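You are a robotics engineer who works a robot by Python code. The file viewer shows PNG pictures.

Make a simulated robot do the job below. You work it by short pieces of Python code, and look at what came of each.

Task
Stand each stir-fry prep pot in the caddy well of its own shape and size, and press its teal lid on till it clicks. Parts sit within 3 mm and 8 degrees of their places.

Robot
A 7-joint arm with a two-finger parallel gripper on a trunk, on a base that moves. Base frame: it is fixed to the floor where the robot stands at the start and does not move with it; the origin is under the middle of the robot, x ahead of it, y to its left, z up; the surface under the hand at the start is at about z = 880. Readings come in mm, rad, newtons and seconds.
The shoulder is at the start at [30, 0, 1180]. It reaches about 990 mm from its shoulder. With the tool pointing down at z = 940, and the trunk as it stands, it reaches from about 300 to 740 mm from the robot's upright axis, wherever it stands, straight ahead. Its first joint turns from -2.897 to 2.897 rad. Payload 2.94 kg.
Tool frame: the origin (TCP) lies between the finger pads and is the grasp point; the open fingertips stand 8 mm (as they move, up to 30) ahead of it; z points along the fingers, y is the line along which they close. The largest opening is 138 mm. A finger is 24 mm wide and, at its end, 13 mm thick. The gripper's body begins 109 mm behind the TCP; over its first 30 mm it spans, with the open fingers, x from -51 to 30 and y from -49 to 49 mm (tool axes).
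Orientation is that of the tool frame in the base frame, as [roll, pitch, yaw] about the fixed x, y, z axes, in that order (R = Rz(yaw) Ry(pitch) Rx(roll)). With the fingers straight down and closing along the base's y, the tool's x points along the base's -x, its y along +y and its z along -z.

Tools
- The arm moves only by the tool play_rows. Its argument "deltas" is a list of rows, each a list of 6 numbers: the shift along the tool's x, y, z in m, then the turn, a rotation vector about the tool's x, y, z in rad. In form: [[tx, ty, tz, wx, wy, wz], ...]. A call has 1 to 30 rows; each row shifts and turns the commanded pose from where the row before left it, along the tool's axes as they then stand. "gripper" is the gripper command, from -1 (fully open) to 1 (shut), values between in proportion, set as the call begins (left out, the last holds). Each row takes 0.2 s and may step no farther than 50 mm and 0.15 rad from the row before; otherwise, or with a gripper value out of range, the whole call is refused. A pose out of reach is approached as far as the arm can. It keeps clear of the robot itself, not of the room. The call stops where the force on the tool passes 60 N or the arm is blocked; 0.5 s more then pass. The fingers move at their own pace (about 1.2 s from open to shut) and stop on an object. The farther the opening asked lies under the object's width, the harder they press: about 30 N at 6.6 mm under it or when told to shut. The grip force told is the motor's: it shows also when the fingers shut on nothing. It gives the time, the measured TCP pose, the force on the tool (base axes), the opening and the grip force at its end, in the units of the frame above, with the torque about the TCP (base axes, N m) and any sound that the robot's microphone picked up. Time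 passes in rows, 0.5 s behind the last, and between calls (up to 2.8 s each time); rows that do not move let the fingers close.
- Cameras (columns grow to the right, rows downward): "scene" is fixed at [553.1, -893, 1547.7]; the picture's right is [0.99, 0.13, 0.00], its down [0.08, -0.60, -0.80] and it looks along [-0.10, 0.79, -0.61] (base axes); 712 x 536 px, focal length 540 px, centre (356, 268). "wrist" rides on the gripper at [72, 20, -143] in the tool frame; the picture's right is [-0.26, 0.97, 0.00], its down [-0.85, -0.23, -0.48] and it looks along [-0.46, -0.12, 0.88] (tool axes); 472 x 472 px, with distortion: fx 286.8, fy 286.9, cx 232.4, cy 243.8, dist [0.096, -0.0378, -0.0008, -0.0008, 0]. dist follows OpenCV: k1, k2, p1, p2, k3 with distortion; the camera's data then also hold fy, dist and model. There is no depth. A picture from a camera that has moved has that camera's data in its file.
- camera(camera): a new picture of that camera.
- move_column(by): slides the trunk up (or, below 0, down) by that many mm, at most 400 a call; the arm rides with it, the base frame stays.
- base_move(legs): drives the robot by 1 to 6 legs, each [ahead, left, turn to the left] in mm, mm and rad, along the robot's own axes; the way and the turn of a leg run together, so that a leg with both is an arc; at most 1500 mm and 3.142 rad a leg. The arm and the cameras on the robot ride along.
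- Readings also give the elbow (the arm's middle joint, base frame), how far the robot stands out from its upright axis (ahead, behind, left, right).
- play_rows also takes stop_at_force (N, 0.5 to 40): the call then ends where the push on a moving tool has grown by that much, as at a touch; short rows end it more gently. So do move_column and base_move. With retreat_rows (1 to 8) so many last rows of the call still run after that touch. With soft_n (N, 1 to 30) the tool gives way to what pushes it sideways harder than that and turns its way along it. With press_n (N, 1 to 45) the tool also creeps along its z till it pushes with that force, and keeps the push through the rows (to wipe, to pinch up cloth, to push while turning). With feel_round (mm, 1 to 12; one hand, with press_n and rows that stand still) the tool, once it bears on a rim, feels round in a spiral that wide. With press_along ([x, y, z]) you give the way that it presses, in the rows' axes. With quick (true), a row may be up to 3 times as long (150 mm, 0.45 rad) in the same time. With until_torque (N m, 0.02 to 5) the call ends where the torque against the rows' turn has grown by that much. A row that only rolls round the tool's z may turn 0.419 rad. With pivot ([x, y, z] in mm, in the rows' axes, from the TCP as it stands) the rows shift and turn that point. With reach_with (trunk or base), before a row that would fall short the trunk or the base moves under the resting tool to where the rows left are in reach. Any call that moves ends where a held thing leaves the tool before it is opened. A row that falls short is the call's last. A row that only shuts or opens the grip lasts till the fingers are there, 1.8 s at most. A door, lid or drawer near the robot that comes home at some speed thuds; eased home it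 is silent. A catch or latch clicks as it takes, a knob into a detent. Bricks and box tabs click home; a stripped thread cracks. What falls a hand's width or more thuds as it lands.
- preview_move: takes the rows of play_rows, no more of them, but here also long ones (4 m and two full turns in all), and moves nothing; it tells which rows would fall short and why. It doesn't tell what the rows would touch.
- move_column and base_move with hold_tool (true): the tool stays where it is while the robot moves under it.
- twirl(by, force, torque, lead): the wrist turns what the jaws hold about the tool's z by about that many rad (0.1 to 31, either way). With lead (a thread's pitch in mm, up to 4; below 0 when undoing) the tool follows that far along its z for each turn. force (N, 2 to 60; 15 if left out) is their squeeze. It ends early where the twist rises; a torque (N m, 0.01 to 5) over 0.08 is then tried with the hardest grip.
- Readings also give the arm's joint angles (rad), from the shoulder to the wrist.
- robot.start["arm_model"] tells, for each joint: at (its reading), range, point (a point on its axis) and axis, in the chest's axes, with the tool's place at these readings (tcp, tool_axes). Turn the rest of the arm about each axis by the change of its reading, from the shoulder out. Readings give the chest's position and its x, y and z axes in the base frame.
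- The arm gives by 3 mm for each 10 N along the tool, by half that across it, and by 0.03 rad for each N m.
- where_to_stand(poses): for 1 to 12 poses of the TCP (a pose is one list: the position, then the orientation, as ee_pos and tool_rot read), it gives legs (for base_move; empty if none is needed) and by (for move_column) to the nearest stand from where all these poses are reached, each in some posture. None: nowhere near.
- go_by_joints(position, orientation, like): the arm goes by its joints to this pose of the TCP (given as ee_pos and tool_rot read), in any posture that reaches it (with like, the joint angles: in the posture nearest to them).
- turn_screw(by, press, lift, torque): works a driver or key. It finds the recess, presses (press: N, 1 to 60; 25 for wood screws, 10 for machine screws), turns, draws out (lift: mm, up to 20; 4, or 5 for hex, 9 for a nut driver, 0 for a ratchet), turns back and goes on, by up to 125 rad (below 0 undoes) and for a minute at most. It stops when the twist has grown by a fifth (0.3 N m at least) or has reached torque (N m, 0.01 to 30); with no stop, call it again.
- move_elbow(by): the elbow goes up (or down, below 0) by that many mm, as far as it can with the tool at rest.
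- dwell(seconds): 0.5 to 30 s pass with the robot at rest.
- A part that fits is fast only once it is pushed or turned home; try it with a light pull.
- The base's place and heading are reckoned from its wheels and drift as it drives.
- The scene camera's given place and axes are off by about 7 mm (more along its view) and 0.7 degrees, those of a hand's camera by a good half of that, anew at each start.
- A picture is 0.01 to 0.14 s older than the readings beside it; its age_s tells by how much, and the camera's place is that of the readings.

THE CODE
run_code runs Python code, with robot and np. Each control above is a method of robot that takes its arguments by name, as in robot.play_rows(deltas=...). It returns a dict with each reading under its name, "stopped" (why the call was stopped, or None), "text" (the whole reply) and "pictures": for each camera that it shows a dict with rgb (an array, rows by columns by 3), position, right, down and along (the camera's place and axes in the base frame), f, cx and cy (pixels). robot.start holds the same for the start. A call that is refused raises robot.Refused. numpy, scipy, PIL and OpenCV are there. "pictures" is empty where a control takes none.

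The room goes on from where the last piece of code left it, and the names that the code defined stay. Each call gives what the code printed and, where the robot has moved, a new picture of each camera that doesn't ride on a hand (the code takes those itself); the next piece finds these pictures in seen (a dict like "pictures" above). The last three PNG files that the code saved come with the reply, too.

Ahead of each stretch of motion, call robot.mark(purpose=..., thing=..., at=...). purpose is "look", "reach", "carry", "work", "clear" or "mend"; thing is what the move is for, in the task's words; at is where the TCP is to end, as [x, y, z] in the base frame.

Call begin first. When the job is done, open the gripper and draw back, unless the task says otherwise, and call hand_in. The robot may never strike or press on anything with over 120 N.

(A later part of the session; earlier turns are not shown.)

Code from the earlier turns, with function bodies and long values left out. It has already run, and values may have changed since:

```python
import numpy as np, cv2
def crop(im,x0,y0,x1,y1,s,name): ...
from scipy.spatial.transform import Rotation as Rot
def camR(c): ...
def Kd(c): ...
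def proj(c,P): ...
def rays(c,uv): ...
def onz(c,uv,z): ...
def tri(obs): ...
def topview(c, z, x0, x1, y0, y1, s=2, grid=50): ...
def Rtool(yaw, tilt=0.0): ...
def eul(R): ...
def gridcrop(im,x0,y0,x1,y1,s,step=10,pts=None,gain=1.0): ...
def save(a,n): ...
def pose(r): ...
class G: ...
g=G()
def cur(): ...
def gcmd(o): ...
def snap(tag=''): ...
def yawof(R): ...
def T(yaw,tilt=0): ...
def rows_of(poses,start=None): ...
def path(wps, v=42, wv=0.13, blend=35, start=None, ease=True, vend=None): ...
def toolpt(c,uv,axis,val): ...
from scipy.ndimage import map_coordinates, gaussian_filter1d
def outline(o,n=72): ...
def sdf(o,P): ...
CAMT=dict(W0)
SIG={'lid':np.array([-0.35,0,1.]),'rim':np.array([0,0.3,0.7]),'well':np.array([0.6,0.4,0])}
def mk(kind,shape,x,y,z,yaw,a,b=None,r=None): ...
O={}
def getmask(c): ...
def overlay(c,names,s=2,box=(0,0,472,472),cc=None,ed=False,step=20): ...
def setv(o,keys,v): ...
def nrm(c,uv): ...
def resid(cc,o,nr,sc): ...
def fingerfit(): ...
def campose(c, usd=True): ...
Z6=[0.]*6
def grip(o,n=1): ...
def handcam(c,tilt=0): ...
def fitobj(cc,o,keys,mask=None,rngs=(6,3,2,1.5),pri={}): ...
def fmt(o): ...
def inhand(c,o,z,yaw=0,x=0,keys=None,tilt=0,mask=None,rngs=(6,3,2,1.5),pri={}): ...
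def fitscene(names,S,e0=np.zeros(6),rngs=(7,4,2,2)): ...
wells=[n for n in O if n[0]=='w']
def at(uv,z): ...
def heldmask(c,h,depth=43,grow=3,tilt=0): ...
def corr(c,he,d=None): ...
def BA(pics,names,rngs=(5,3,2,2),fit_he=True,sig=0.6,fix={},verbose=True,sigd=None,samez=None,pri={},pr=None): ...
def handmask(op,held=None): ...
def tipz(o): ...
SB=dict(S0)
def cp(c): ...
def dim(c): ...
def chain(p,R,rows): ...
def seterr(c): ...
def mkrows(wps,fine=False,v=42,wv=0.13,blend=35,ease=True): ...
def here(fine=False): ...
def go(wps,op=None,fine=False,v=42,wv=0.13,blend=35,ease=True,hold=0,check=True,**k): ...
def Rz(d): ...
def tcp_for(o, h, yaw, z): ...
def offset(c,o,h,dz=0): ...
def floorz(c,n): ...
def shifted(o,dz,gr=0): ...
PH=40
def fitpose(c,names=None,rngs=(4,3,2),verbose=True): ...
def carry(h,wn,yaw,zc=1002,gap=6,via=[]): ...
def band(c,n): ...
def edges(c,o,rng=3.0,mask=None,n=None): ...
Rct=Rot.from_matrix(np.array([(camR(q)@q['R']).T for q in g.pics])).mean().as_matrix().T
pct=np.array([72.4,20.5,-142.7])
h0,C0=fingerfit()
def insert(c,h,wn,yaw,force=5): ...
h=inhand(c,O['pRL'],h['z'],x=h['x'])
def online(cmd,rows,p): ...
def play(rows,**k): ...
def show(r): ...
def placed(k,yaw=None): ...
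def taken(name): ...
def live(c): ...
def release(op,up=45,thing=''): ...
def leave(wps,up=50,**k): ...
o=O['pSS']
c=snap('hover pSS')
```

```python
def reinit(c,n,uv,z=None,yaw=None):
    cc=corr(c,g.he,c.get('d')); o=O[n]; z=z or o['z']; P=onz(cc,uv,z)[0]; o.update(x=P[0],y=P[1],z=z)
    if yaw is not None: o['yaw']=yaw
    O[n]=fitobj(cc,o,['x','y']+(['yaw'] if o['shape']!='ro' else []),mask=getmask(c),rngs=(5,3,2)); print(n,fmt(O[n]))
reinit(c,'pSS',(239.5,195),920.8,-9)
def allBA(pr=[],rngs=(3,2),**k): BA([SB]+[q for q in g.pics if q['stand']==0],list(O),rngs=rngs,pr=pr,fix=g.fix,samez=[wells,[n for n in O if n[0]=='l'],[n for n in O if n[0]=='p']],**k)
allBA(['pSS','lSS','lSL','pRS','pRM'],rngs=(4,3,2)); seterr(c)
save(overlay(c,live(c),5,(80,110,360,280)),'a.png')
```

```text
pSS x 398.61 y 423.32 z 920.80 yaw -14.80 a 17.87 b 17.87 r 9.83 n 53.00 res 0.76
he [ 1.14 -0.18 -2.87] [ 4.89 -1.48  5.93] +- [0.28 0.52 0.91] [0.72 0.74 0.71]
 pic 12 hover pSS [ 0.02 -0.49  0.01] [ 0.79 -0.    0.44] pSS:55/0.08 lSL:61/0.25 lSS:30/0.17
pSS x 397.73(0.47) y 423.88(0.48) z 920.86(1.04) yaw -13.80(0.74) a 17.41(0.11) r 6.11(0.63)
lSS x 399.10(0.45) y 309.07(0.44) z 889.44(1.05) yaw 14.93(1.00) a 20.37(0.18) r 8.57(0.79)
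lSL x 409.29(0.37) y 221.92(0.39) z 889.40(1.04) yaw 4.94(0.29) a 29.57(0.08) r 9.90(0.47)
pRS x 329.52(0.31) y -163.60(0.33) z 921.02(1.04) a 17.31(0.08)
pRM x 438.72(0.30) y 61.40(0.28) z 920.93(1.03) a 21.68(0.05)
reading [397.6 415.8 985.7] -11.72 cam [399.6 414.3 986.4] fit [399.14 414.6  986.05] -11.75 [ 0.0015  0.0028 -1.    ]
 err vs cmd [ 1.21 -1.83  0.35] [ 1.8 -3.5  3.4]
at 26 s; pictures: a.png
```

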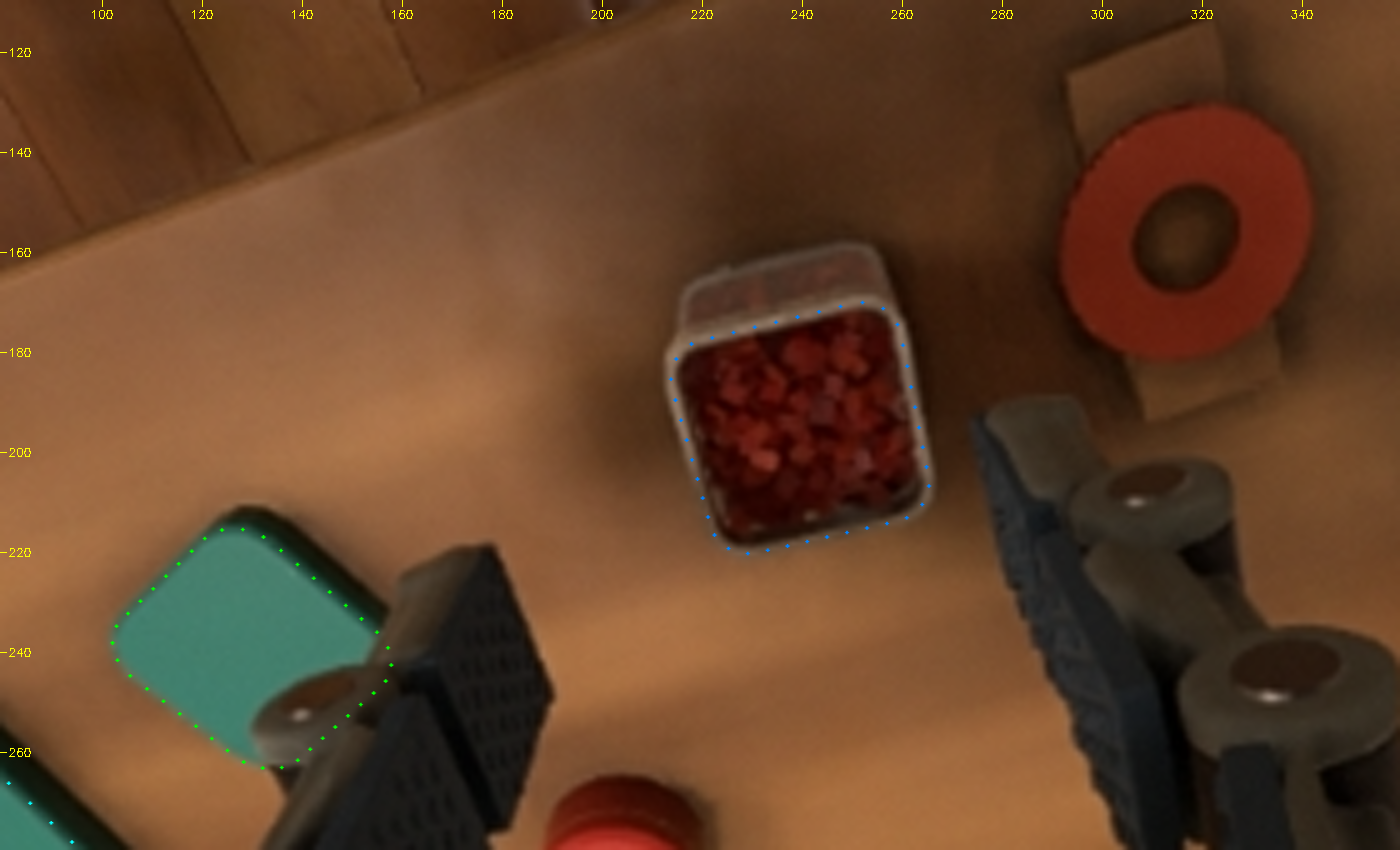

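```python
def shrink(k=0.5): g.efit=(k*g.efit[0]+(1-k)*g.emean[0],k*g.efit[1]+(1-k)*g.emean[1])
def pickpot(n,yaw,tilt=0,z=933.5,fine=True):
    o=O[n]; wd=2*o['b']+1.8
    r=go([((o['x'],o['y'],z),T(yaw,tilt))],fine=fine,v=28,op=wd+17); taken(n)
    r=grip(wd-10); c=snap('grip '+n); h=inhand(c,o,-13,tilt=tilt); heldmask(c,h,tilt=tilt); return c,h
shrink(); o=O['pSS']
c,h=pickpot('pSS',o['yaw'])
save(overlay(c,[h],4,(110,120,360,350),cc=handcam(c)),'a.png')
assert g.last['finger_force']>15 and abs(h['x'])<5 and abs(h['yaw'])<3
wl=O['wSS']; yw=wl['yaw']-h['yaw']
robot.mark(purpose='carry',thing='small square prep pot (red)',at=tcp_for(wl,h,yw,944).tolist())
r=carry(h,'wSS',yw,zc=1005); c=snap('hover wSS'); h=inhand(c,O['pSS'],h['z'],x=h['x']); heldmask(c,h)
allBA(['wSS','qRL','qOL'],rngs=(4,3,2)); seterr(c); offset(c,O['wSS'],h,PH)
save(overlay(c,live(c)),'b.png')
```

```text
t 27.3 p [398.1 422.7 933.6] yaw -13.73 z [0.0011 0.0003] F [-0.4, 0.3, 0.3] M [-0.02, 0.0, -0.01] op 53.7 0.2 stop None []
t 28.0 p [398.1 422.8 933.5] yaw -13.73 z [0.0011 0.0003] F [0.5, 1.1, 1.1] M [-0.03, 0.0, -0.01] op 36.0 24.9 stop None ['mean force: [-0.12, -0.02, -0.02]']
in hand x -1.32 y -0.05 z -13.36 yaw 0.31 a 17.41 b 17.41 r 6.11 n 38.00 res 0.15
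t 32.3 p [ 642.6 -117.3  968.6] yaw -5.99 z [-0.0019  0.0008] F [-0.8, 0.0, -0.5] M [-0.02, -0.04, -0.02] op 36.0 24.0 stop None []
in hand x -1.25 y -0.02 z -13.88 yaw 0.25 a 17.41 b 17.41 r 6.11 n 65.00 res 0.11
he [ 1.34 -0.18 -2.93] [ 5.05 -2.01  6.41] +- [0.27 0.52 0.91] [0.67 0.67 0.63]
 pic 14 hover wSS [ 0.51 -0.64 -0.15] [ 0.89 -0.19  0.63] lOL:58/0.36 wOM:27/0.37 wRM:48/0.11 wRS:63/0.15 wSL:109/0.31 wSM:40/0.16 pSL:71/0.09 pSM:19/0.07 lOS:13/0.48 qRL:67/0.17
wSS x 643.13(0.41) y -116.07(0.44) z 905.46(1.03) yaw -5.75(0.21) a 18.67(0.23) r 8.44(1.28)
qRL x 574.04(0.31) y -14.67(0.36) z 931.14(1.20)
qOL x 584.70(0.33) y 78.14(0.33) z 930.71(1.08) yaw 84.29(0.34)
reading [ 642.6 -117.3  968.6] -5.99 cam [ 643.2 -117.8  967.5] fit [ 642.63 -117.04  967.3 ] -5.89 [-5.e-04 -2.e-04 -1.e+00]
 err vs cmd [-1.16 -1.33  0.74] [-1.2 -1.5  1.6]
 held minus place [-1.77 -0.86] yaw 0.12
at 32 s; pictures: scene, a.png, b.png
```

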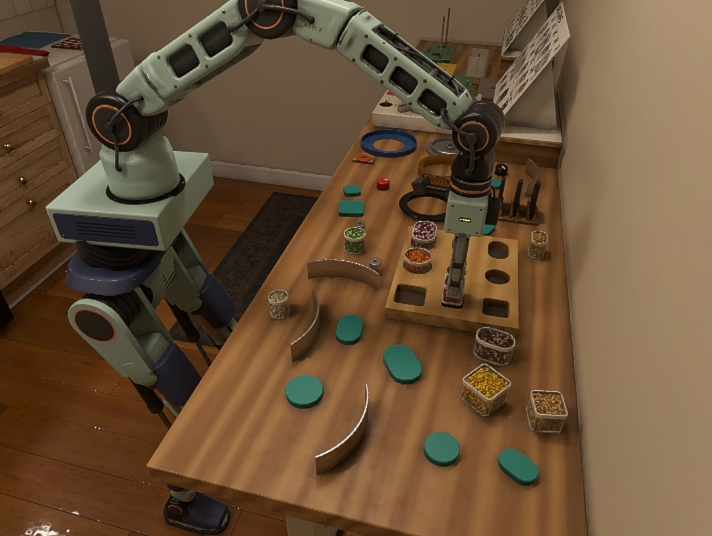

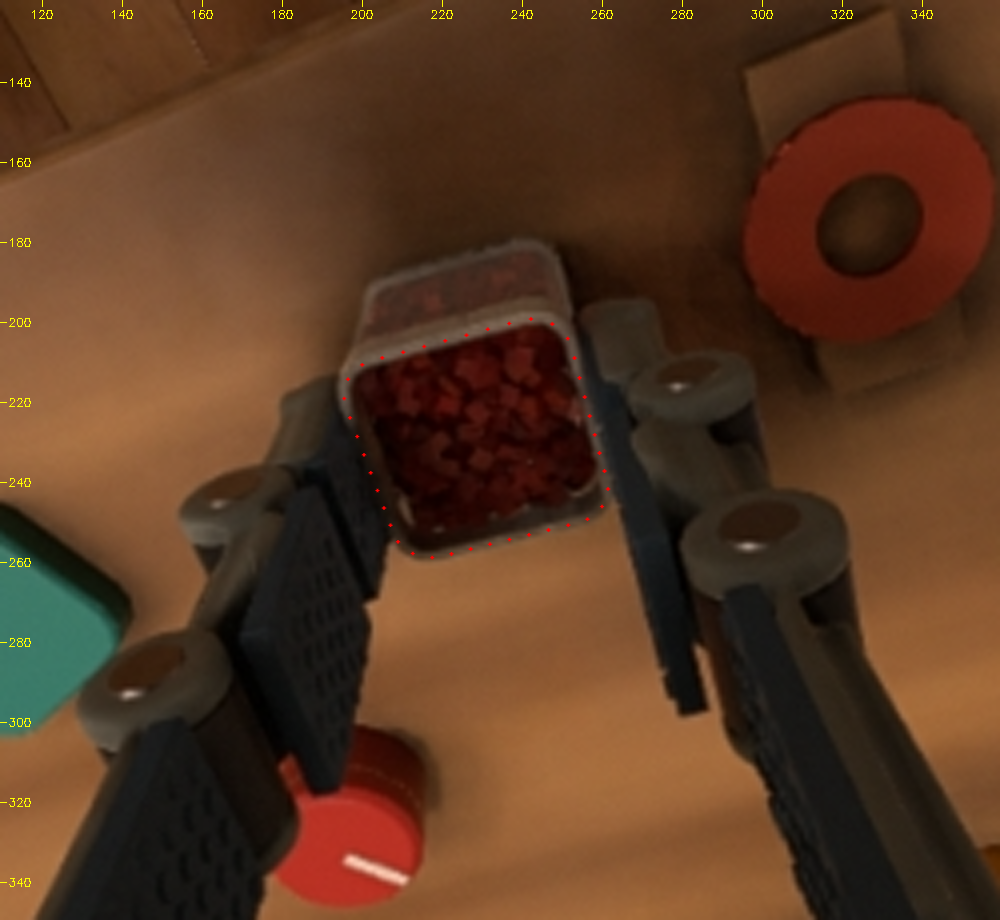

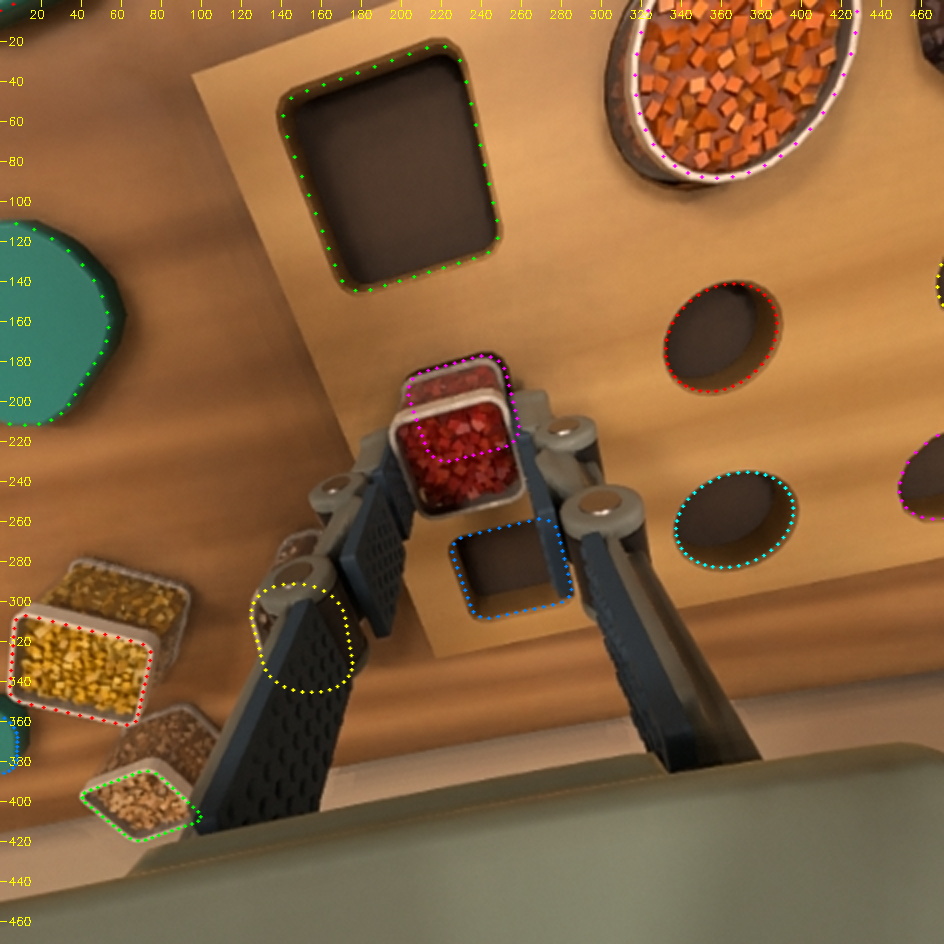

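```python
for k in 'xy': O['wSS'][k]=(O['wSL'][k]+O['wSM'][k])/2
print(fmt(O['wSS']))
def seat(c,h,k,yw,tilt=0):
    r=insert(c,h,'w'+k,yw) if tilt==0 else insert_t(c,h,'w'+k,yw,tilt)
    c=snap('in w'+k); h=inhand(c,O['p'+k],h['z'],x=h['x'],yaw=h['yaw'],tilt=tilt); heldmask(c,h,tilt=tilt)
    fitpose(c); seterr(c); offset(c,O['w'+k],h) if tilt==0 else None; zt=campose(c)[0][2]+h['z']; print('top z %.2f'%zt); return c,h,zt
c,h,zt=seat(c,h,'SS',O['wSS']['yaw']-h['yaw'])
save(overlay(c,live(c)),'a.png')
```

```text
x 642.84 y -115.91 z 905.46 yaw -5.75 a 18.67 b 18.67 r 8.44 n 24.00 res 0.17
t 34.2 p [ 645.2 -117.1  943.8] yaw -5.99 z [-0.0019  0.0008] F [-0.1, -1.0, 0.0] M [0.03, 0.03, -0.02] op 36.0 24.7 stop stopped in row 6: the force on the tool changed by as much as was asked; the commanded pose now lies on the row's line, as far along as the tool got []
in hand x -1.34 y 0.12 z -13.61 yaw 0.19 a 17.41 b 17.41 r 5.93 n 66.00 res 0.14
 pic 15 in wSS [ 0.91 -1.17 -0.1 ] [1.09 1.35 0.25] lOL:37/0.68 wRM:55/0.12 wRS:71/0.18 wSL:105/0.31 wSM:45/0.08 pSL:52/0.11 pSM:19/0.10 qRL:59/0.29
reading [ 645.2 -117.1  943.8] -5.99 cam [ 645.9 -117.   944.8] fit [ 645.16 -115.53  944.24] -5.89 [ 2.e-04 -3.e-04 -1.e+00]
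 err vs cmd [-0.09 -0.83  0.44] [-1.5 -1.7  3.7]
 held minus place [1.   0.64] yaw 0.05
top z 930.63
at 34 s; pictures: scene, a.png
```

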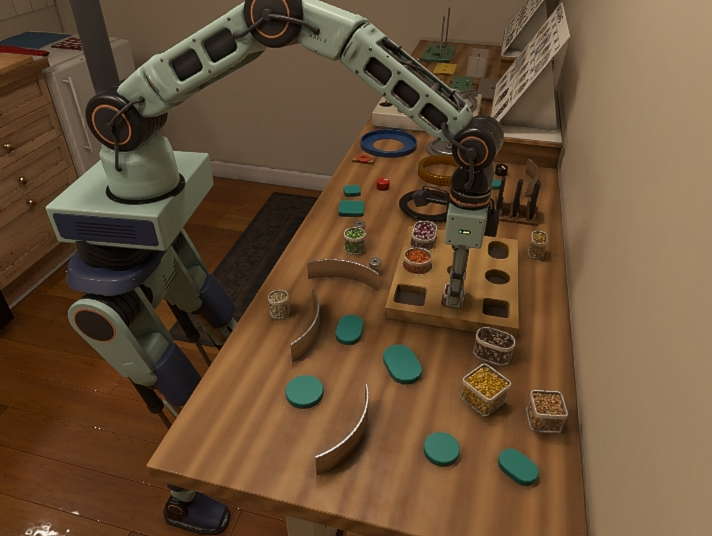

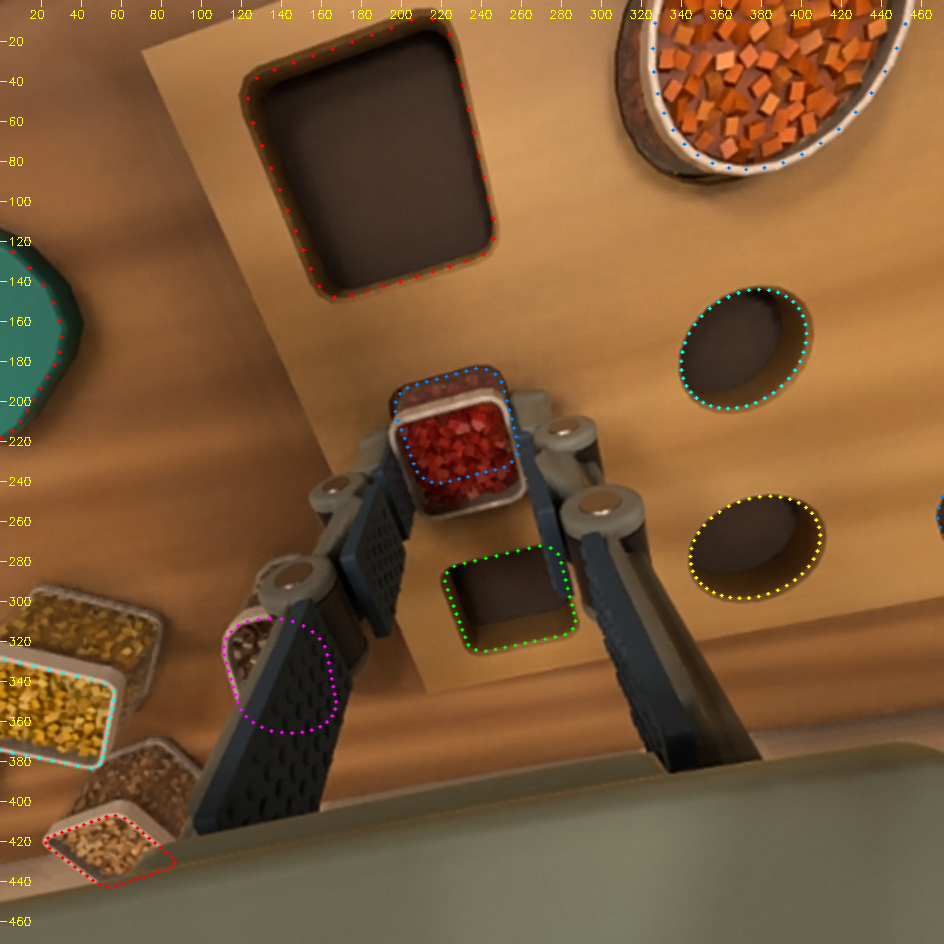

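```python
g.emean=(np.array([0.3,-0.7,-0.3]),np.array([-1,-2.5,0.])*1e-3)
placed('SS'); release(54,thing='small square prep pot (red)')
o=O['pRS']; robot.mark(purpose='reach',thing='small round prep pot (beige)',at=[o['x'],o['y'],933.5])
r=leave([((o['x'],o['y'],1000),T(-6)),((o['x'],o['y'],933.5),T(-6))],up=52); taken('pRS')
def grab(n,tilt=0):
    o=O[n]; r=grip(2*o['b']+1.8-10); c=snap('grip '+n); h=inhand(c,o,-13,tilt=tilt); heldmask(c,h,tilt=tilt)
    save(overlay(c,[h],4,(110,120,360,350),cc=handcam(c,tilt)),'a.png')
    assert g.last['finger_force']>15 and abs(h['x'])<6 and abs(h['yaw'])<3
    return c,h
c,h=grab('pRS')
def hoverwell(h,k,yw,thing,**kw):
    robot.mark(purpose='carry',thing=thing,at=tcp_for(O['w'+k],h,yw,944).tolist())
    r=carry(h,'w'+k,yw,**kw); c=snap('hover w'+k); h=inhand(c,O['p'+k],h['z'],x=h['x'],yaw=h['yaw']); heldmask(c,h)
    allBA(['w'+k]+[n for n in O if n[0]=='q'],rngs=(4,3,2)); seterr(c); offset(c,O['w'+k],h,PH)
    save(overlay(c,live(c)),'b.png'); return c,h
c,h=hoverwell(h,'RS',-6,'small round prep pot (beige)')
```

```text
t 34.7 p [ 645.3 -116.9  943.7] yaw -5.99 z [-0.0019  0.0008] F [-0.5, 0.2, -0.7] M [0.01, 0.01, 0.0] op 53.7 0.0 stop None ['mean force: [-0.05, -0.12, -0.05]']
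t 37.6 p [ 329.  -163.4  935.5] yaw -5.99 z [-0.0019  0.0008] F [0.0, 0.1, 0.4] M [0.01, 0.01, 0.01] op 53.7 0.1 stop None []
t 38.3 p [ 329.  -163.5  935.4] yaw -5.99 z [-0.0021 -0.0004] F [1.0, 0.8, 0.7] M [0.03, 0.04, -0.04] op 35.6 26.3 stop None ['mean force: [-0.15, 0.18, -0.14]']
in hand x -0.23 y 0.15 z -14.38 yaw 0.00 a 17.31 b 17.31 r 17.31 n 45.00 res 0.14
t 41.3 p [651.2 -21.7 966.7] yaw -5.99 z [-0.0019  0.0008] F [-0.6, -0.4, -1.4] M [0.03, -0.02, 0.01] op 35.6 26.5 stop None []
in hand x -0.16 y 0.16 z -14.63 yaw 0.00 a 17.31 b 17.31 r 17.31 n 44.00 res 0.13
he [ 1.58 -0.19 -3.07] [ 5.32 -2.51  6.68] +- [0.24 0.51 0.9 ] [0.61 0.62 0.58]
 pic 17 hover wRS [ 0.02 -0.51 -1.33] [ 0.18 -0.63 -0.48] wOM:54/0.15 wOS:78/0.30 wRM:35/0.10 wSL:101/0.29 pOM:61/0.16 pOS:55/0.14 pSM:13/0.10 qOL:67/0.43 qRL:110/0.20 qSS:60/0.06
wRS x 652.59(0.26) y -22.66(0.26) z 905.13(1.02) a 18.70(0.04)
qOL x 584.96(0.28) y 78.23(0.27) z 930.67(1.05) yaw 84.20(0.27)
qRL x 574.40(0.25) y -14.78(0.25) z 931.04(1.03)
qSS x 644.06(0.39) y -115.92(0.66) z 930.20(1.33) yaw -5.76(0.72)
reading [651.2 -21.7 966.7] -5.99 cam [654.1 -22.5 966.1] fit [653.02 -22.13 967.06] -5.91 [ 2.e-04 -7.e-04 -1.e+00]
 err vs cmd [ 0.93 -0.14 -0.12] [-1.7 -2.7  1.6]
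 held minus place [0.3  0.67] yaw -5.91
at 41 s; pictures: scene, a.png, b.png
```

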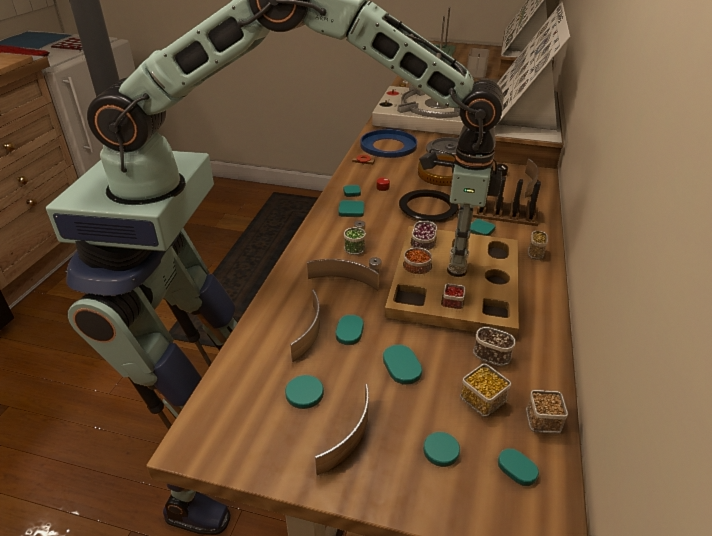

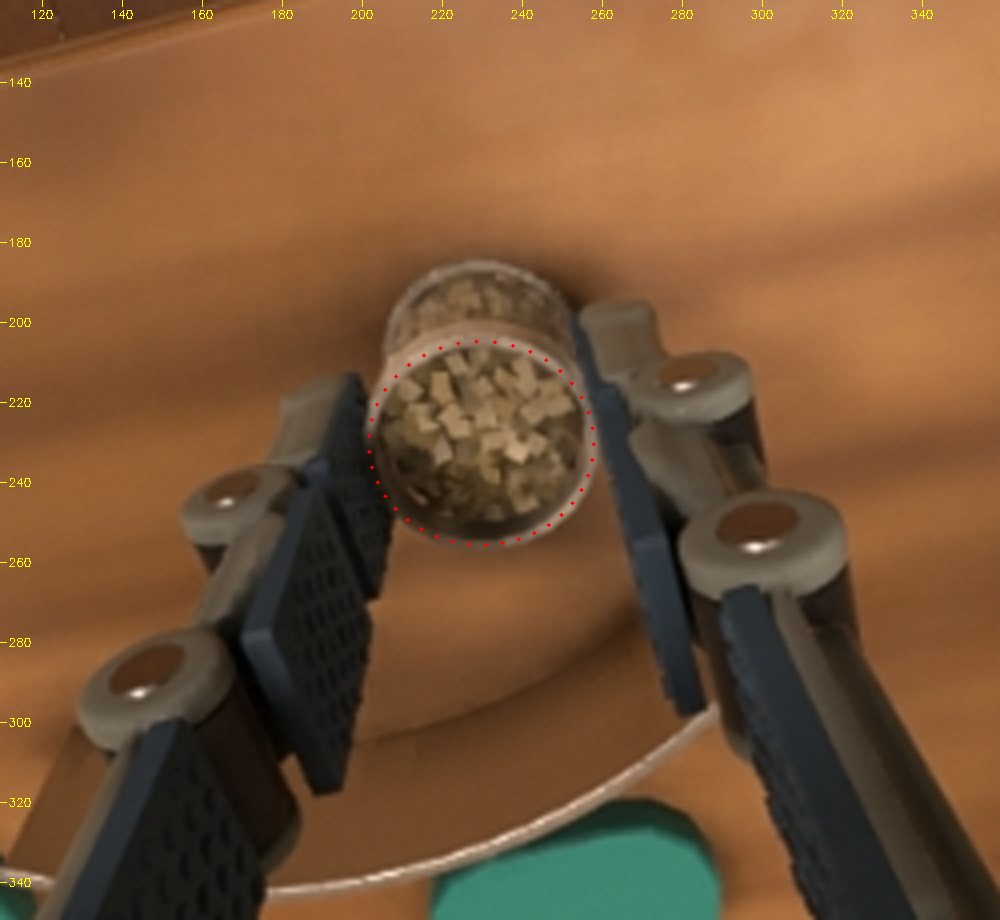

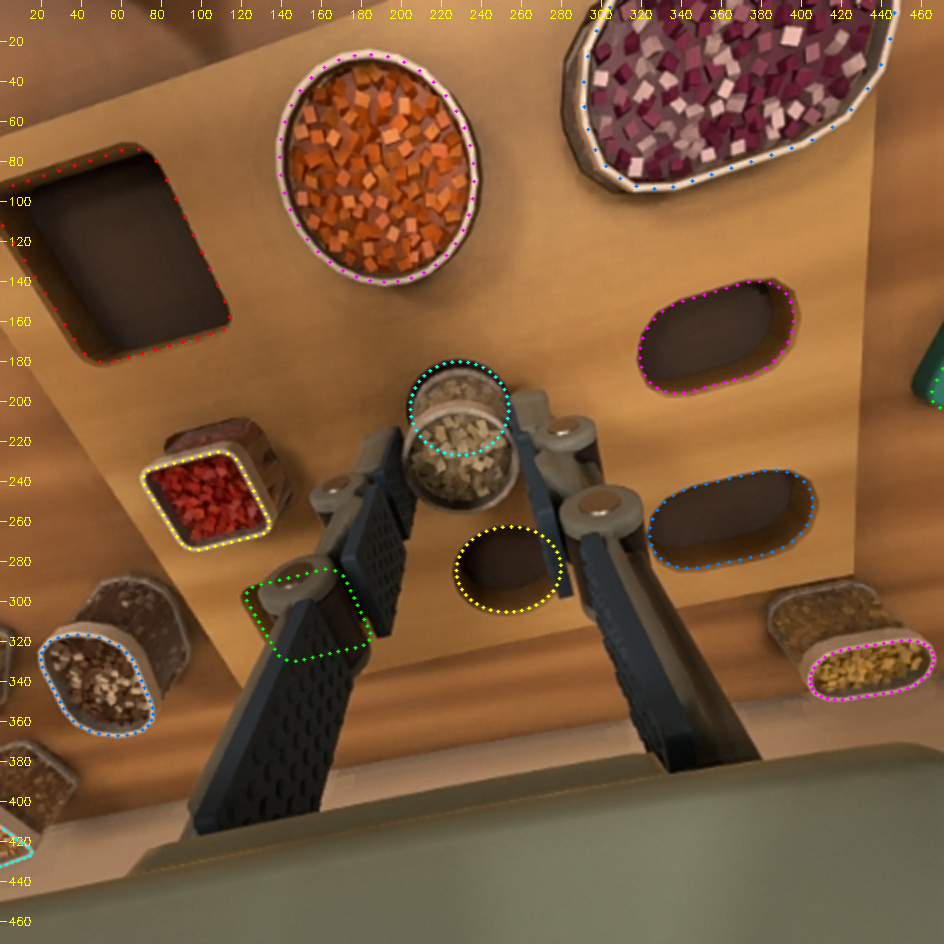

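```python
c,h,zt=seat(c,h,'RS',-6)
def prev(wps):
    rows=rows_of([(np.array(p,float),R) for p,R in wps],g.cmd); return robot.preview_move(deltas=rows)['text']
wl=O['wRM']
for tl in(0,6):
  print(tl,prev([((650,-22,1000),T(-6)),((438,61,1000),T(-6,tl)),((438,61,933),T(-6,tl)),((438,61,1000),T(-6,tl)),((wl['x'],wl['y'],1008),T(-6,tl)),((wl['x'],wl['y'],966),T(-6,tl)),((wl['x'],wl['y'],940),T(-6,tl))]))
print(g.last['joint angles'])
for n in O: print(n,fmt(O[n]))
```

```text
t 42.9 p [651.9 -23.3 945.2] yaw -5.99 z [0.0001 0.0006] F [0.9, 0.7, 1.3] M [0.03, -0.02, 0.0] op 35.6 26.2 stop None []
in hand x -0.28 y 0.36 z -14.27 yaw 0.00 a 17.32 b 17.32 r 17.32 n 51.00 res 0.11
 pic 18 in wRS [1.21 0.52 0.22] [ 1.16  0.01 -0.63] wOM:62/0.19 wOS:86/0.33 wRM:39/0.09 wSL:80/0.18 pOM:59/0.14 pOS:27/0.14 qOL:56/0.53 qRL:110/0.28 qSS:63/0.10
reading [651.9 -23.3 945.2] -5.99 cam [651.7 -23.7 945.3] fit [652.5  -22.73 945.23] -5.90 [ 9.e-04 -2.e-04 -1.e+00]
 err vs cmd [ 0.7  -0.04  2.58] [-1.9 -3.6  3.3]
 held minus place [-0.33  0.31] yaw -5.90
top z 930.96
0 every row is in reach
6 every row is in reach
[-0.056, 0.922, -0.166, 1.21, 0.155, 1.021, -0.023]
pOL x 309.70 y -370.20 z 920.72 yaw -66.62 a 37.03 b 23.13 r 22.13
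pRS x 329.78 y -163.63 z 920.72 yaw 0.00 a 17.32 b 17.32 r 17.32
lRL x 412.79 y -341.66 z 888.93 yaw 0.00 a 29.58 b 29.58 r 29.58
lOM x 463.86 y -192.92 z 888.97 yaw 87.60 a 33.99 b 21.99 r 21.13
lOL x 560.43 y -262.92 z 889.05 yaw -63.17 a 40.50 b 26.36 r 26.34
lRM x 626.03 y -417.55 z 889.07 yaw 0.00 a 24.62 b 24.62 r 24.62
wOL x 584.67 y 78.93 z 905.12 yaw 84.32 a 38.02 b 24.22 r 23.08 n 26.00 res 0.13
wOM x 739.59 y 63.03 z 905.14 yaw 84.32 a 32.08 b 20.52 r 19.80 n 24.00 res 0.10
wOS x 661.99 y 70.81 z 905.11 yaw 84.32 a 25.80 b 16.62 r 16.03 n 24.00 res 0.08
wRL x 575.05 y -14.72 z 905.12 yaw 0.00 a 27.56 b 27.56 r 27.56 n 27.00 res 0.10
wRM x 730.23 y -30.45 z 905.14 yaw 0.00 a 23.07 b 23.07 r 23.07 n 24.00 res 0.11
wRS x 652.59 y -22.66 z 905.13 yaw 0.00 a 18.70 b 18.70 r 18.70 n 24.00 res 0.08
wSL x 565.68 y -108.38 z 905.14 yaw -5.76 a 27.76 b 27.76 r 7.49 n 35.00 res 0.10
wSM x 720.76 y -123.96 z 905.15 yaw -5.77 a 23.18 b 23.18 r 7.73 n 30.00 res 0.21
wSS x 643.46 y -116.29 z 905.15 yaw -5.77 a 18.68 b 18.68 r 8.45 n 24.00 res 0.17
pOM x 710.79 y -218.10 z 920.69 yaw -18.98 a 30.73 b 19.24 r 18.38 n 35.00 res 0.08
pOS x 825.72 y 101.15 z 920.71 yaw 82.99 a 24.53 b 15.25 r 14.55 n 24.00 res 0.16
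pRL x 358.13 y 87.05 z 920.72 yaw 0.00 a 26.16 b 26.16 r 26.16 n 24.00 res 0.16
pRM x 439.07 y 61.45 z 920.69 yaw 0.00 a 21.71 b 21.71 r 21.71 n 24.00 res 0.18
pSL x 690.42 y -315.34 z 920.67 yaw 46.80 a 26.45 b 26.45 r 6.09 n 43.00 res 0.11
pSM x 777.43 y -344.85 z 920.65 yaw 3.56 a 21.99 b 21.99 r 6.62 n 39.00 res 0.17
pSS x 398.21 y 424.59 z 920.63 yaw -13.83 a 17.42 b 17.42 r 5.93 n 53.00 res 0.76
lOS x 730.53 y -431.94 z 889.10 yaw -40.95 a 27.59 b 18.62 r 18.60 n 41.00 res 0.15
lRS x 757.12 y 397.84 z 889.14 yaw 0.00 a 18.77 b 18.77 r 18.77 n 24.00 res 0.74
lSL x 409.66 y 222.24 z 889.19 yaw 4.90 a 29.60 b 29.60 r 9.67 n 26.00 res 0.25
lSM x 714.48 y 178.04 z 889.20 yaw -26.97 a 24.50 b 24.50 r 8.59 n 24.00 res 0.21
lSS x 399.49 y 309.70 z 889.20 yaw 15.02 a 20.45 b 20.45 r 8.85 n 24.00 res 0.35
qOL x 584.96 y 78.23 z 930.67 yaw 84.20 a 36.94 b 23.07 r 22.07 n 71.00 res 0.38
qRL x 574.40 y -14.78 z 931.04 yaw 0.00 a 26.13 b 26.13 r 26.13 n 24.00 res 0.16
qSS x 644.06 y -115.92 z 930.20 yaw -5.76 a 17.41 b 17.41 r 5.93 n 53.00 res 0.76
at 43 s; pictures: scene
```

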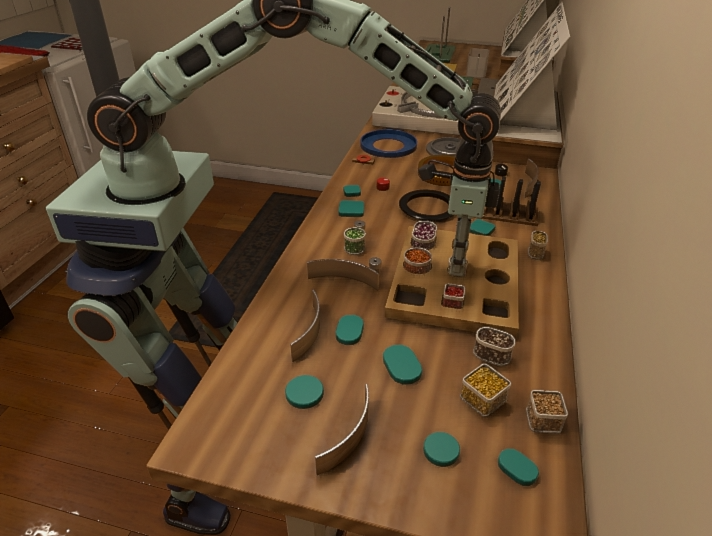

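```python
C=lambda i:corr(g.pics[i],g.he,g.pics[i]['d']); SC=corr(SB,g.he,SB['d'])
print('post1',tri([(C(8),(302.5,265)),(C(5),(61,190)),(SC,(359.3,223.2))]))
print('post2',tri([(C(8),(194,343.5)),(C(10),(179,71.5)),(SC,(375,260.5))]))
print('strip end',tri([(C(10),(96.5,133)),(SC,(378,273))]))
# table edge and wall
print('edge',onz(C(0),[(91,195),(300,157),(470,139)],880.7),onz(C(8),[(0,176),(230,104),(470,24)],880.7),onz(C(12),[(0,192),(250,92),(440,8)],880.7))
print('wall',onz(SC,[(584,510),(577,420),(568,300),(558.5,172)],880.7))
# robot torso
print('torso',onz(SC,[(161.5,217),(209,154),(46,207)],1040),onz(SC,[(165.5,250),(213,184)],950))
print(tri([(SC,(161.5,217)),(corr(SB,g.he,SB['d']),(161.5,217.01))]) if 0 else '')
save(gridcrop(seen['scene']['rgb'],20,120,260,400,4,step=20,gain=1.4),'a.png')
```

```text
post1 (array([442.43938988, 123.71402361, 905.8945384 ]), [array([ 0.1, -0.3]), array([-0. ,  0.3]), array([ 0.1, -0. ])])
post2 (array([490.53594564, -12.15979036, 906.34786878]), [array([0.1, 0.1]), array([0.2, 0.4]), array([-0.1,  0. ])])
strip end (array([501.93919374, -71.23609208, 920.713166  ]), [array([0.2, 0.3]), array([-0.1, -0. ])])
edge [[ 222.5025938  -490.89869884  880.7       ]
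 [ 250.8317044  -174.08836531  880.7       ]
 [ 292.86724906   49.55193915  880.7       ]] [[271.85373568 -85.00853393 880.7       ]
 [296.59006477 115.28641081 880.7       ]
 [320.03214525 281.88477647 880.7       ]] [[313.65383126 236.12806209 880.7       ]
 [341.47055713 462.75722579 880.7       ]
 [357.54670233 594.48590218 880.7       ]]
wall [[ 810.05981874 -483.01592811  880.7       ]
 [ 828.86836312 -338.5066437   880.7       ]
 [ 866.68569687  -52.73882273  880.7       ]
 [ 939.87353169  498.30570819  880.7       ]]
torso [[ 116.66867954 -117.96608265 1040.        ]
 [ 110.78452685  143.20467123 1040.        ]
 [-104.35868743 -114.82556958 1040.        ]] [[ 94.90268751 -94.28775941 950.        ]
 [ 94.95369905 173.98010097 950.        ]]
at 43 s; pictures: a.png
```

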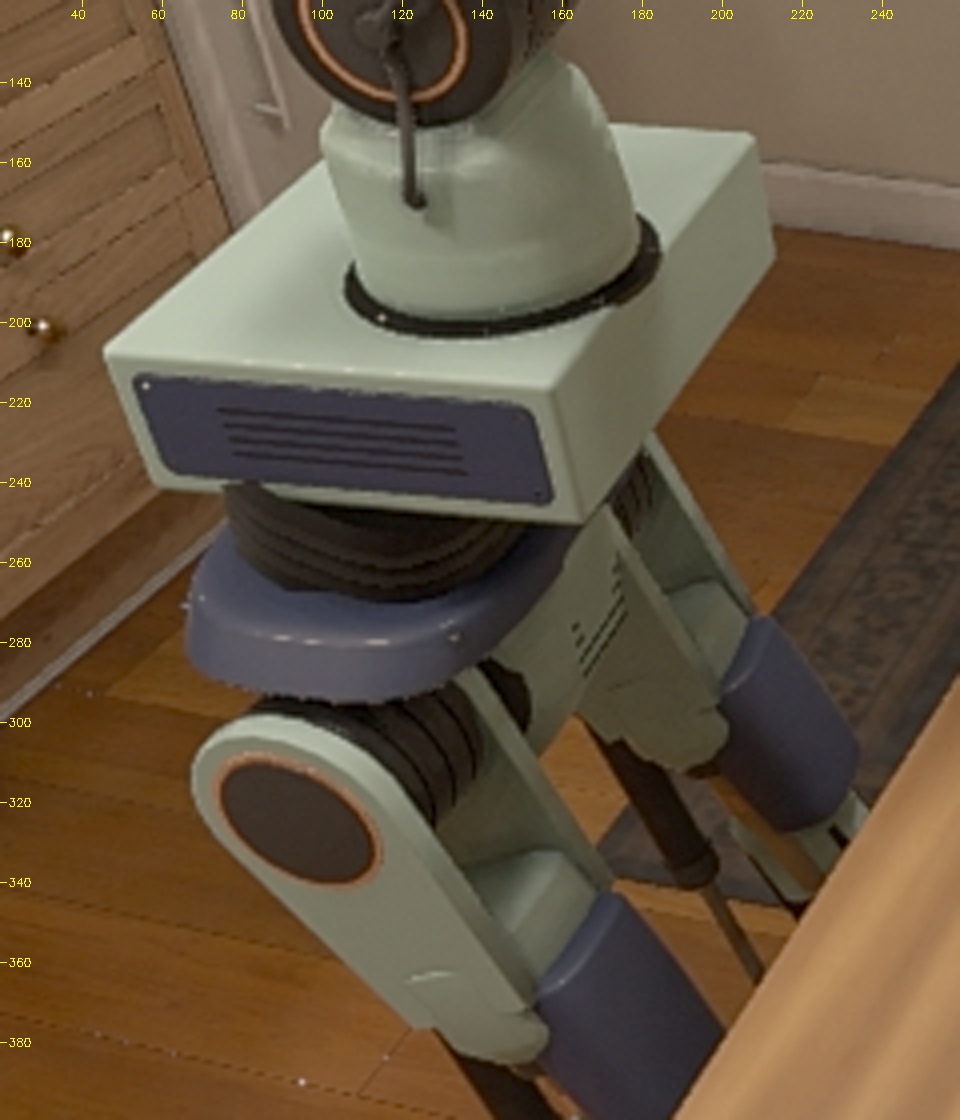

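```python
g.emean=(np.array([0.5,-0.5,0.0]),np.array([-1.3,-2.5,1.])*1e-3)
placed('RS'); release(57,thing='small round prep pot (beige)')
o=O['pRM']; robot.mark(purpose='reach',thing='medium round prep pot (green)',at=[o['x'],o['y'],935])
r=leave([((o['x'],o['y']-0.5,1000),T(-6)),((o['x'],o['y']-0.5,935),T(-6))],up=52); taken('pRM')
c,h=grab('pRM')
c,h=hoverwell(h,'RM',-6,'medium round prep pot (green)')
```

```text
t 43.7 p [653.2 -23.4 944.2] yaw -5.99 z [-0.0019  0.0008] F [0.0, 0.7, 0.2] M [-0.03, 0.04, -0.04] op 56.5 0.0 stop None ['mean force: [0.22, -0.11, 0.86]']
t 46.1 p [437.2  61.1 934.9] yaw -5.99 z [-0.0019  0.0008] F [0.5, 0.3, 0.5] M [-0.01, 0.0, -0.01] op 56.5 0.1 stop None []
t 47.1 p [437.1  61.5 935.2] yaw -5.99 z [0.0001 0.0006] F [-0.1, 0.5, 0.3] M [-0.01, -0.01, 0.01] op 44.7 23.8 stop None ['mean force: [0.14, 0.06, 0.13]']
in hand x 1.35 y 0.33 z -13.44 yaw 0.00 a 21.71 b 21.71 r 21.71 n 66.00 res 0.13
t 50.0 p [729.4 -30.4 968.5] yaw -5.94 z [0.0004 0.0036] F [-0.4, -0.2, -1.3] M [0.0, -0.02, 0.01] op 44.7 23.8 stop None []
in hand x 1.36 y 0.36 z -13.55 yaw 0.00 a 21.71 b 21.71 r 21.71 n 67.00 res 0.15
he [ 1.75 -0.06 -2.95] [ 5.89 -3.07  6.93] +- [0.23 0.5  0.9 ] [0.56 0.58 0.56]
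 pic 20 hover wRM [ 0.32 -0.32 -0.76] [ 1.21 -0.46  0.92] wOM:96/0.34 wOS:85/0.36 wSL:21/0.20 wSM:59/0.22 pOM:33/0.17 pOS:57/0.14 qSS:78/0.15 qRS:80/0.13
wRM x 730.36(0.27) y -30.72(0.27) z 904.88(1.01) a 23.07(0.04)
qOL x 585.02(0.25) y 78.08(0.25) z 930.61(1.03) yaw 84.29(0.22)
qRL x 574.53(0.24) y -14.98(0.24) z 930.83(1.02)
qSS x 643.96(0.26) y -115.94(0.31) z 930.41(1.04) yaw -5.74(0.37)
qRS x 652.02(0.26) y -22.62(0.27) z 930.20(1.18)
reading [729.4 -30.4 968.5] -5.94 cam [729.2 -30.5 967.4] fit [728.51 -29.97 967.8 ] -5.89 [-1.0e-04  3.7e-03 -1.0e+00]
 err vs cmd [0.16 0.17 1.87] [ 2.4 -2.4  2.9]
 held minus place [-0.47  1.17] yaw -5.89
at 50 s; pictures: scene, a.png, b.png
```

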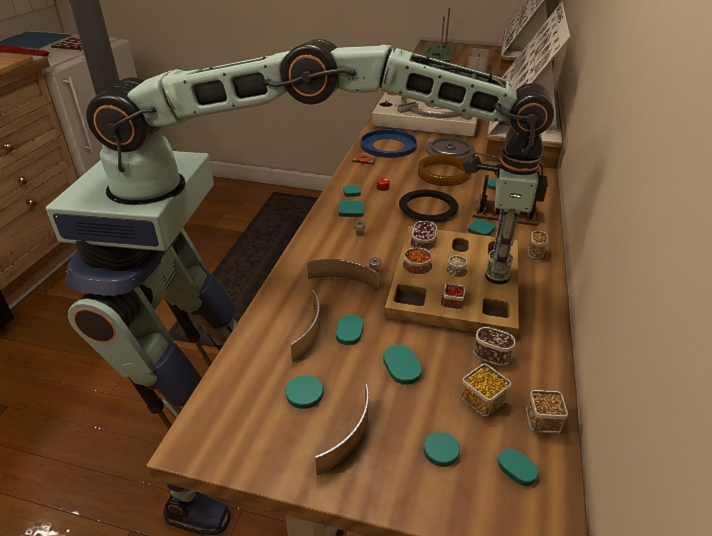

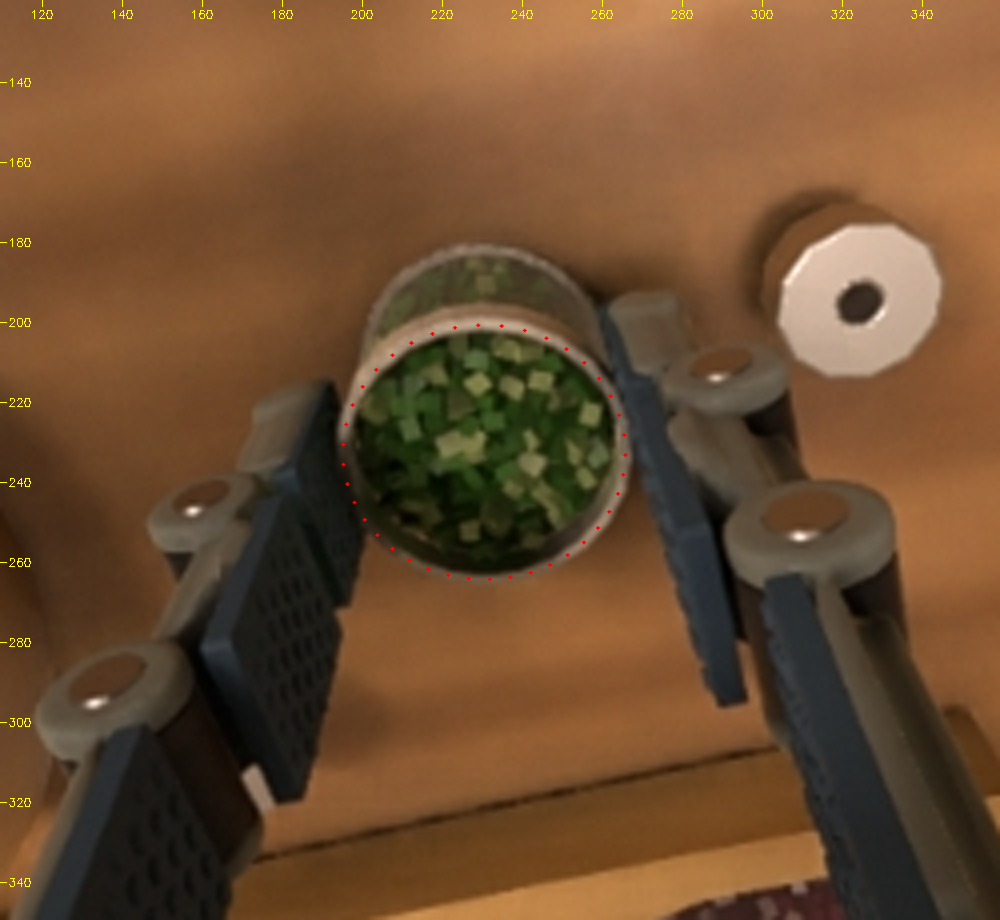

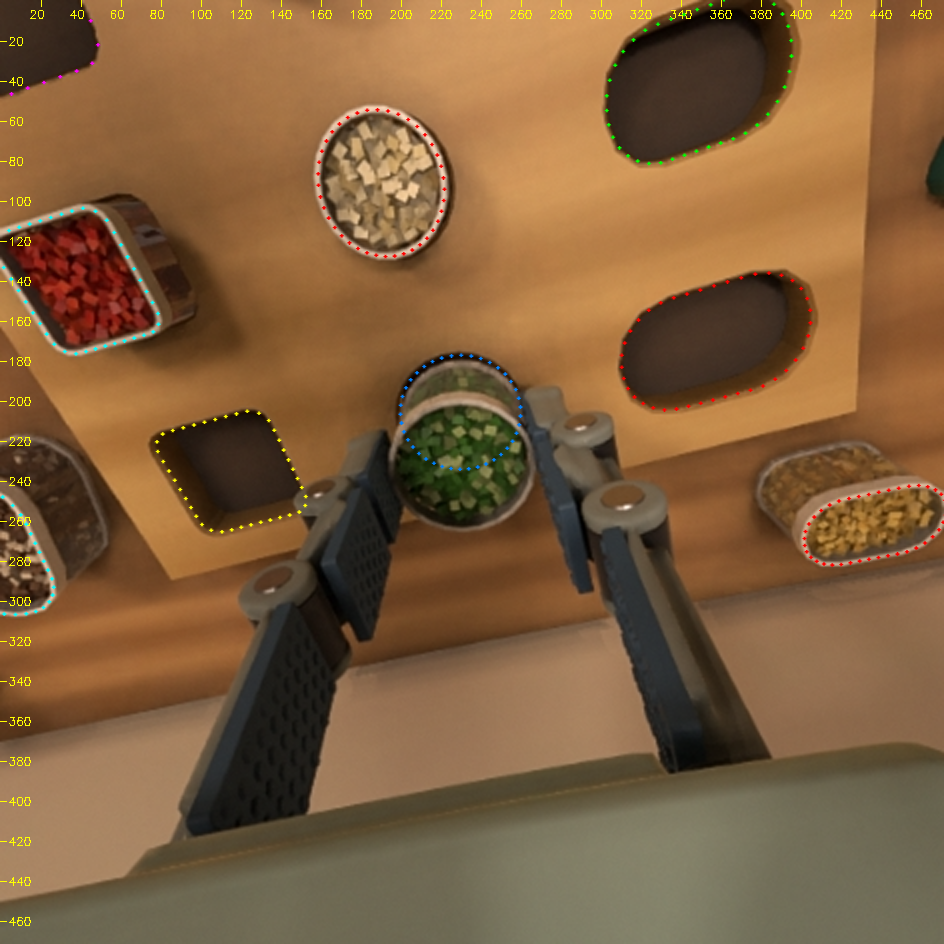

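```python
c,h,zt=seat(c,h,'RM',-6)
save(overlay(c,live(c)),'a.png'); print(g.last['text'])
```

```text
t 51.9 p [729.1 -31.4 941.3] yaw -5.94 z [0.0003 0.0026] F [0.1, 0.0, 0.3] M [-0.02, 0.0, 0.02] op 44.7 29.9 stop None []
in hand x 0.70 y 0.46 z -9.94 yaw 0.00 a 21.71 b 21.71 r 21.71 n 70.00 res 0.14
 pic 21 in wRM [-0.62 -1.16 -0.4 ] [ 0.29  0.15 -0.38] wOM:110/0.43 wOS:71/0.43 wSM:65/0.29 pOS:41/0.22 qSS:57/0.21 qRS:95/0.28
reading [729.1 -31.4 941.3] -5.94 cam [731.4 -31.6 941.1] fit [730.01 -31.72 940.86] -5.86 [-0.0012  0.0022 -1.    ]
 err vs cmd [ 1.2  -0.61  1.28] [ 4.6 -1.2  5.3]
 held minus place [ 0.38 -0.58] yaw -5.86
top z 930.92
clock: 51.9
ee_pos: [729.1, -31.4, 941.3]
tool_rot: [3.139, 0.0, 3.038]
contact_force: [0.1, 0.0, 0.3]
moment: [-0.02, 0.0, 0.02]
opening: 44.7
finger_force: 29.9
joint angles: [0.009, 1.248, -0.138, 0.564, 0.136, 1.335, 0.019]
elbow: [382.5, -8.4, 1260.7]
joints allow a turn about the tool's z of: [3.142, -3.142]
trunk travel left (down, up): [-401.0, 53.0]
robot x, y, heading: [1.2, 2.9, 0.002]
stands out: [782.0, 283.0, 283.0, 283.0]
chest position: [0.3, -0.1, 1179.7]
chest axes: [[1.0, 0.0, 0.0], [0.0, 1.0, 0.0], [0.0, 0.0, 1.0]]
at 52 s; pictures: scene, a.png
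```

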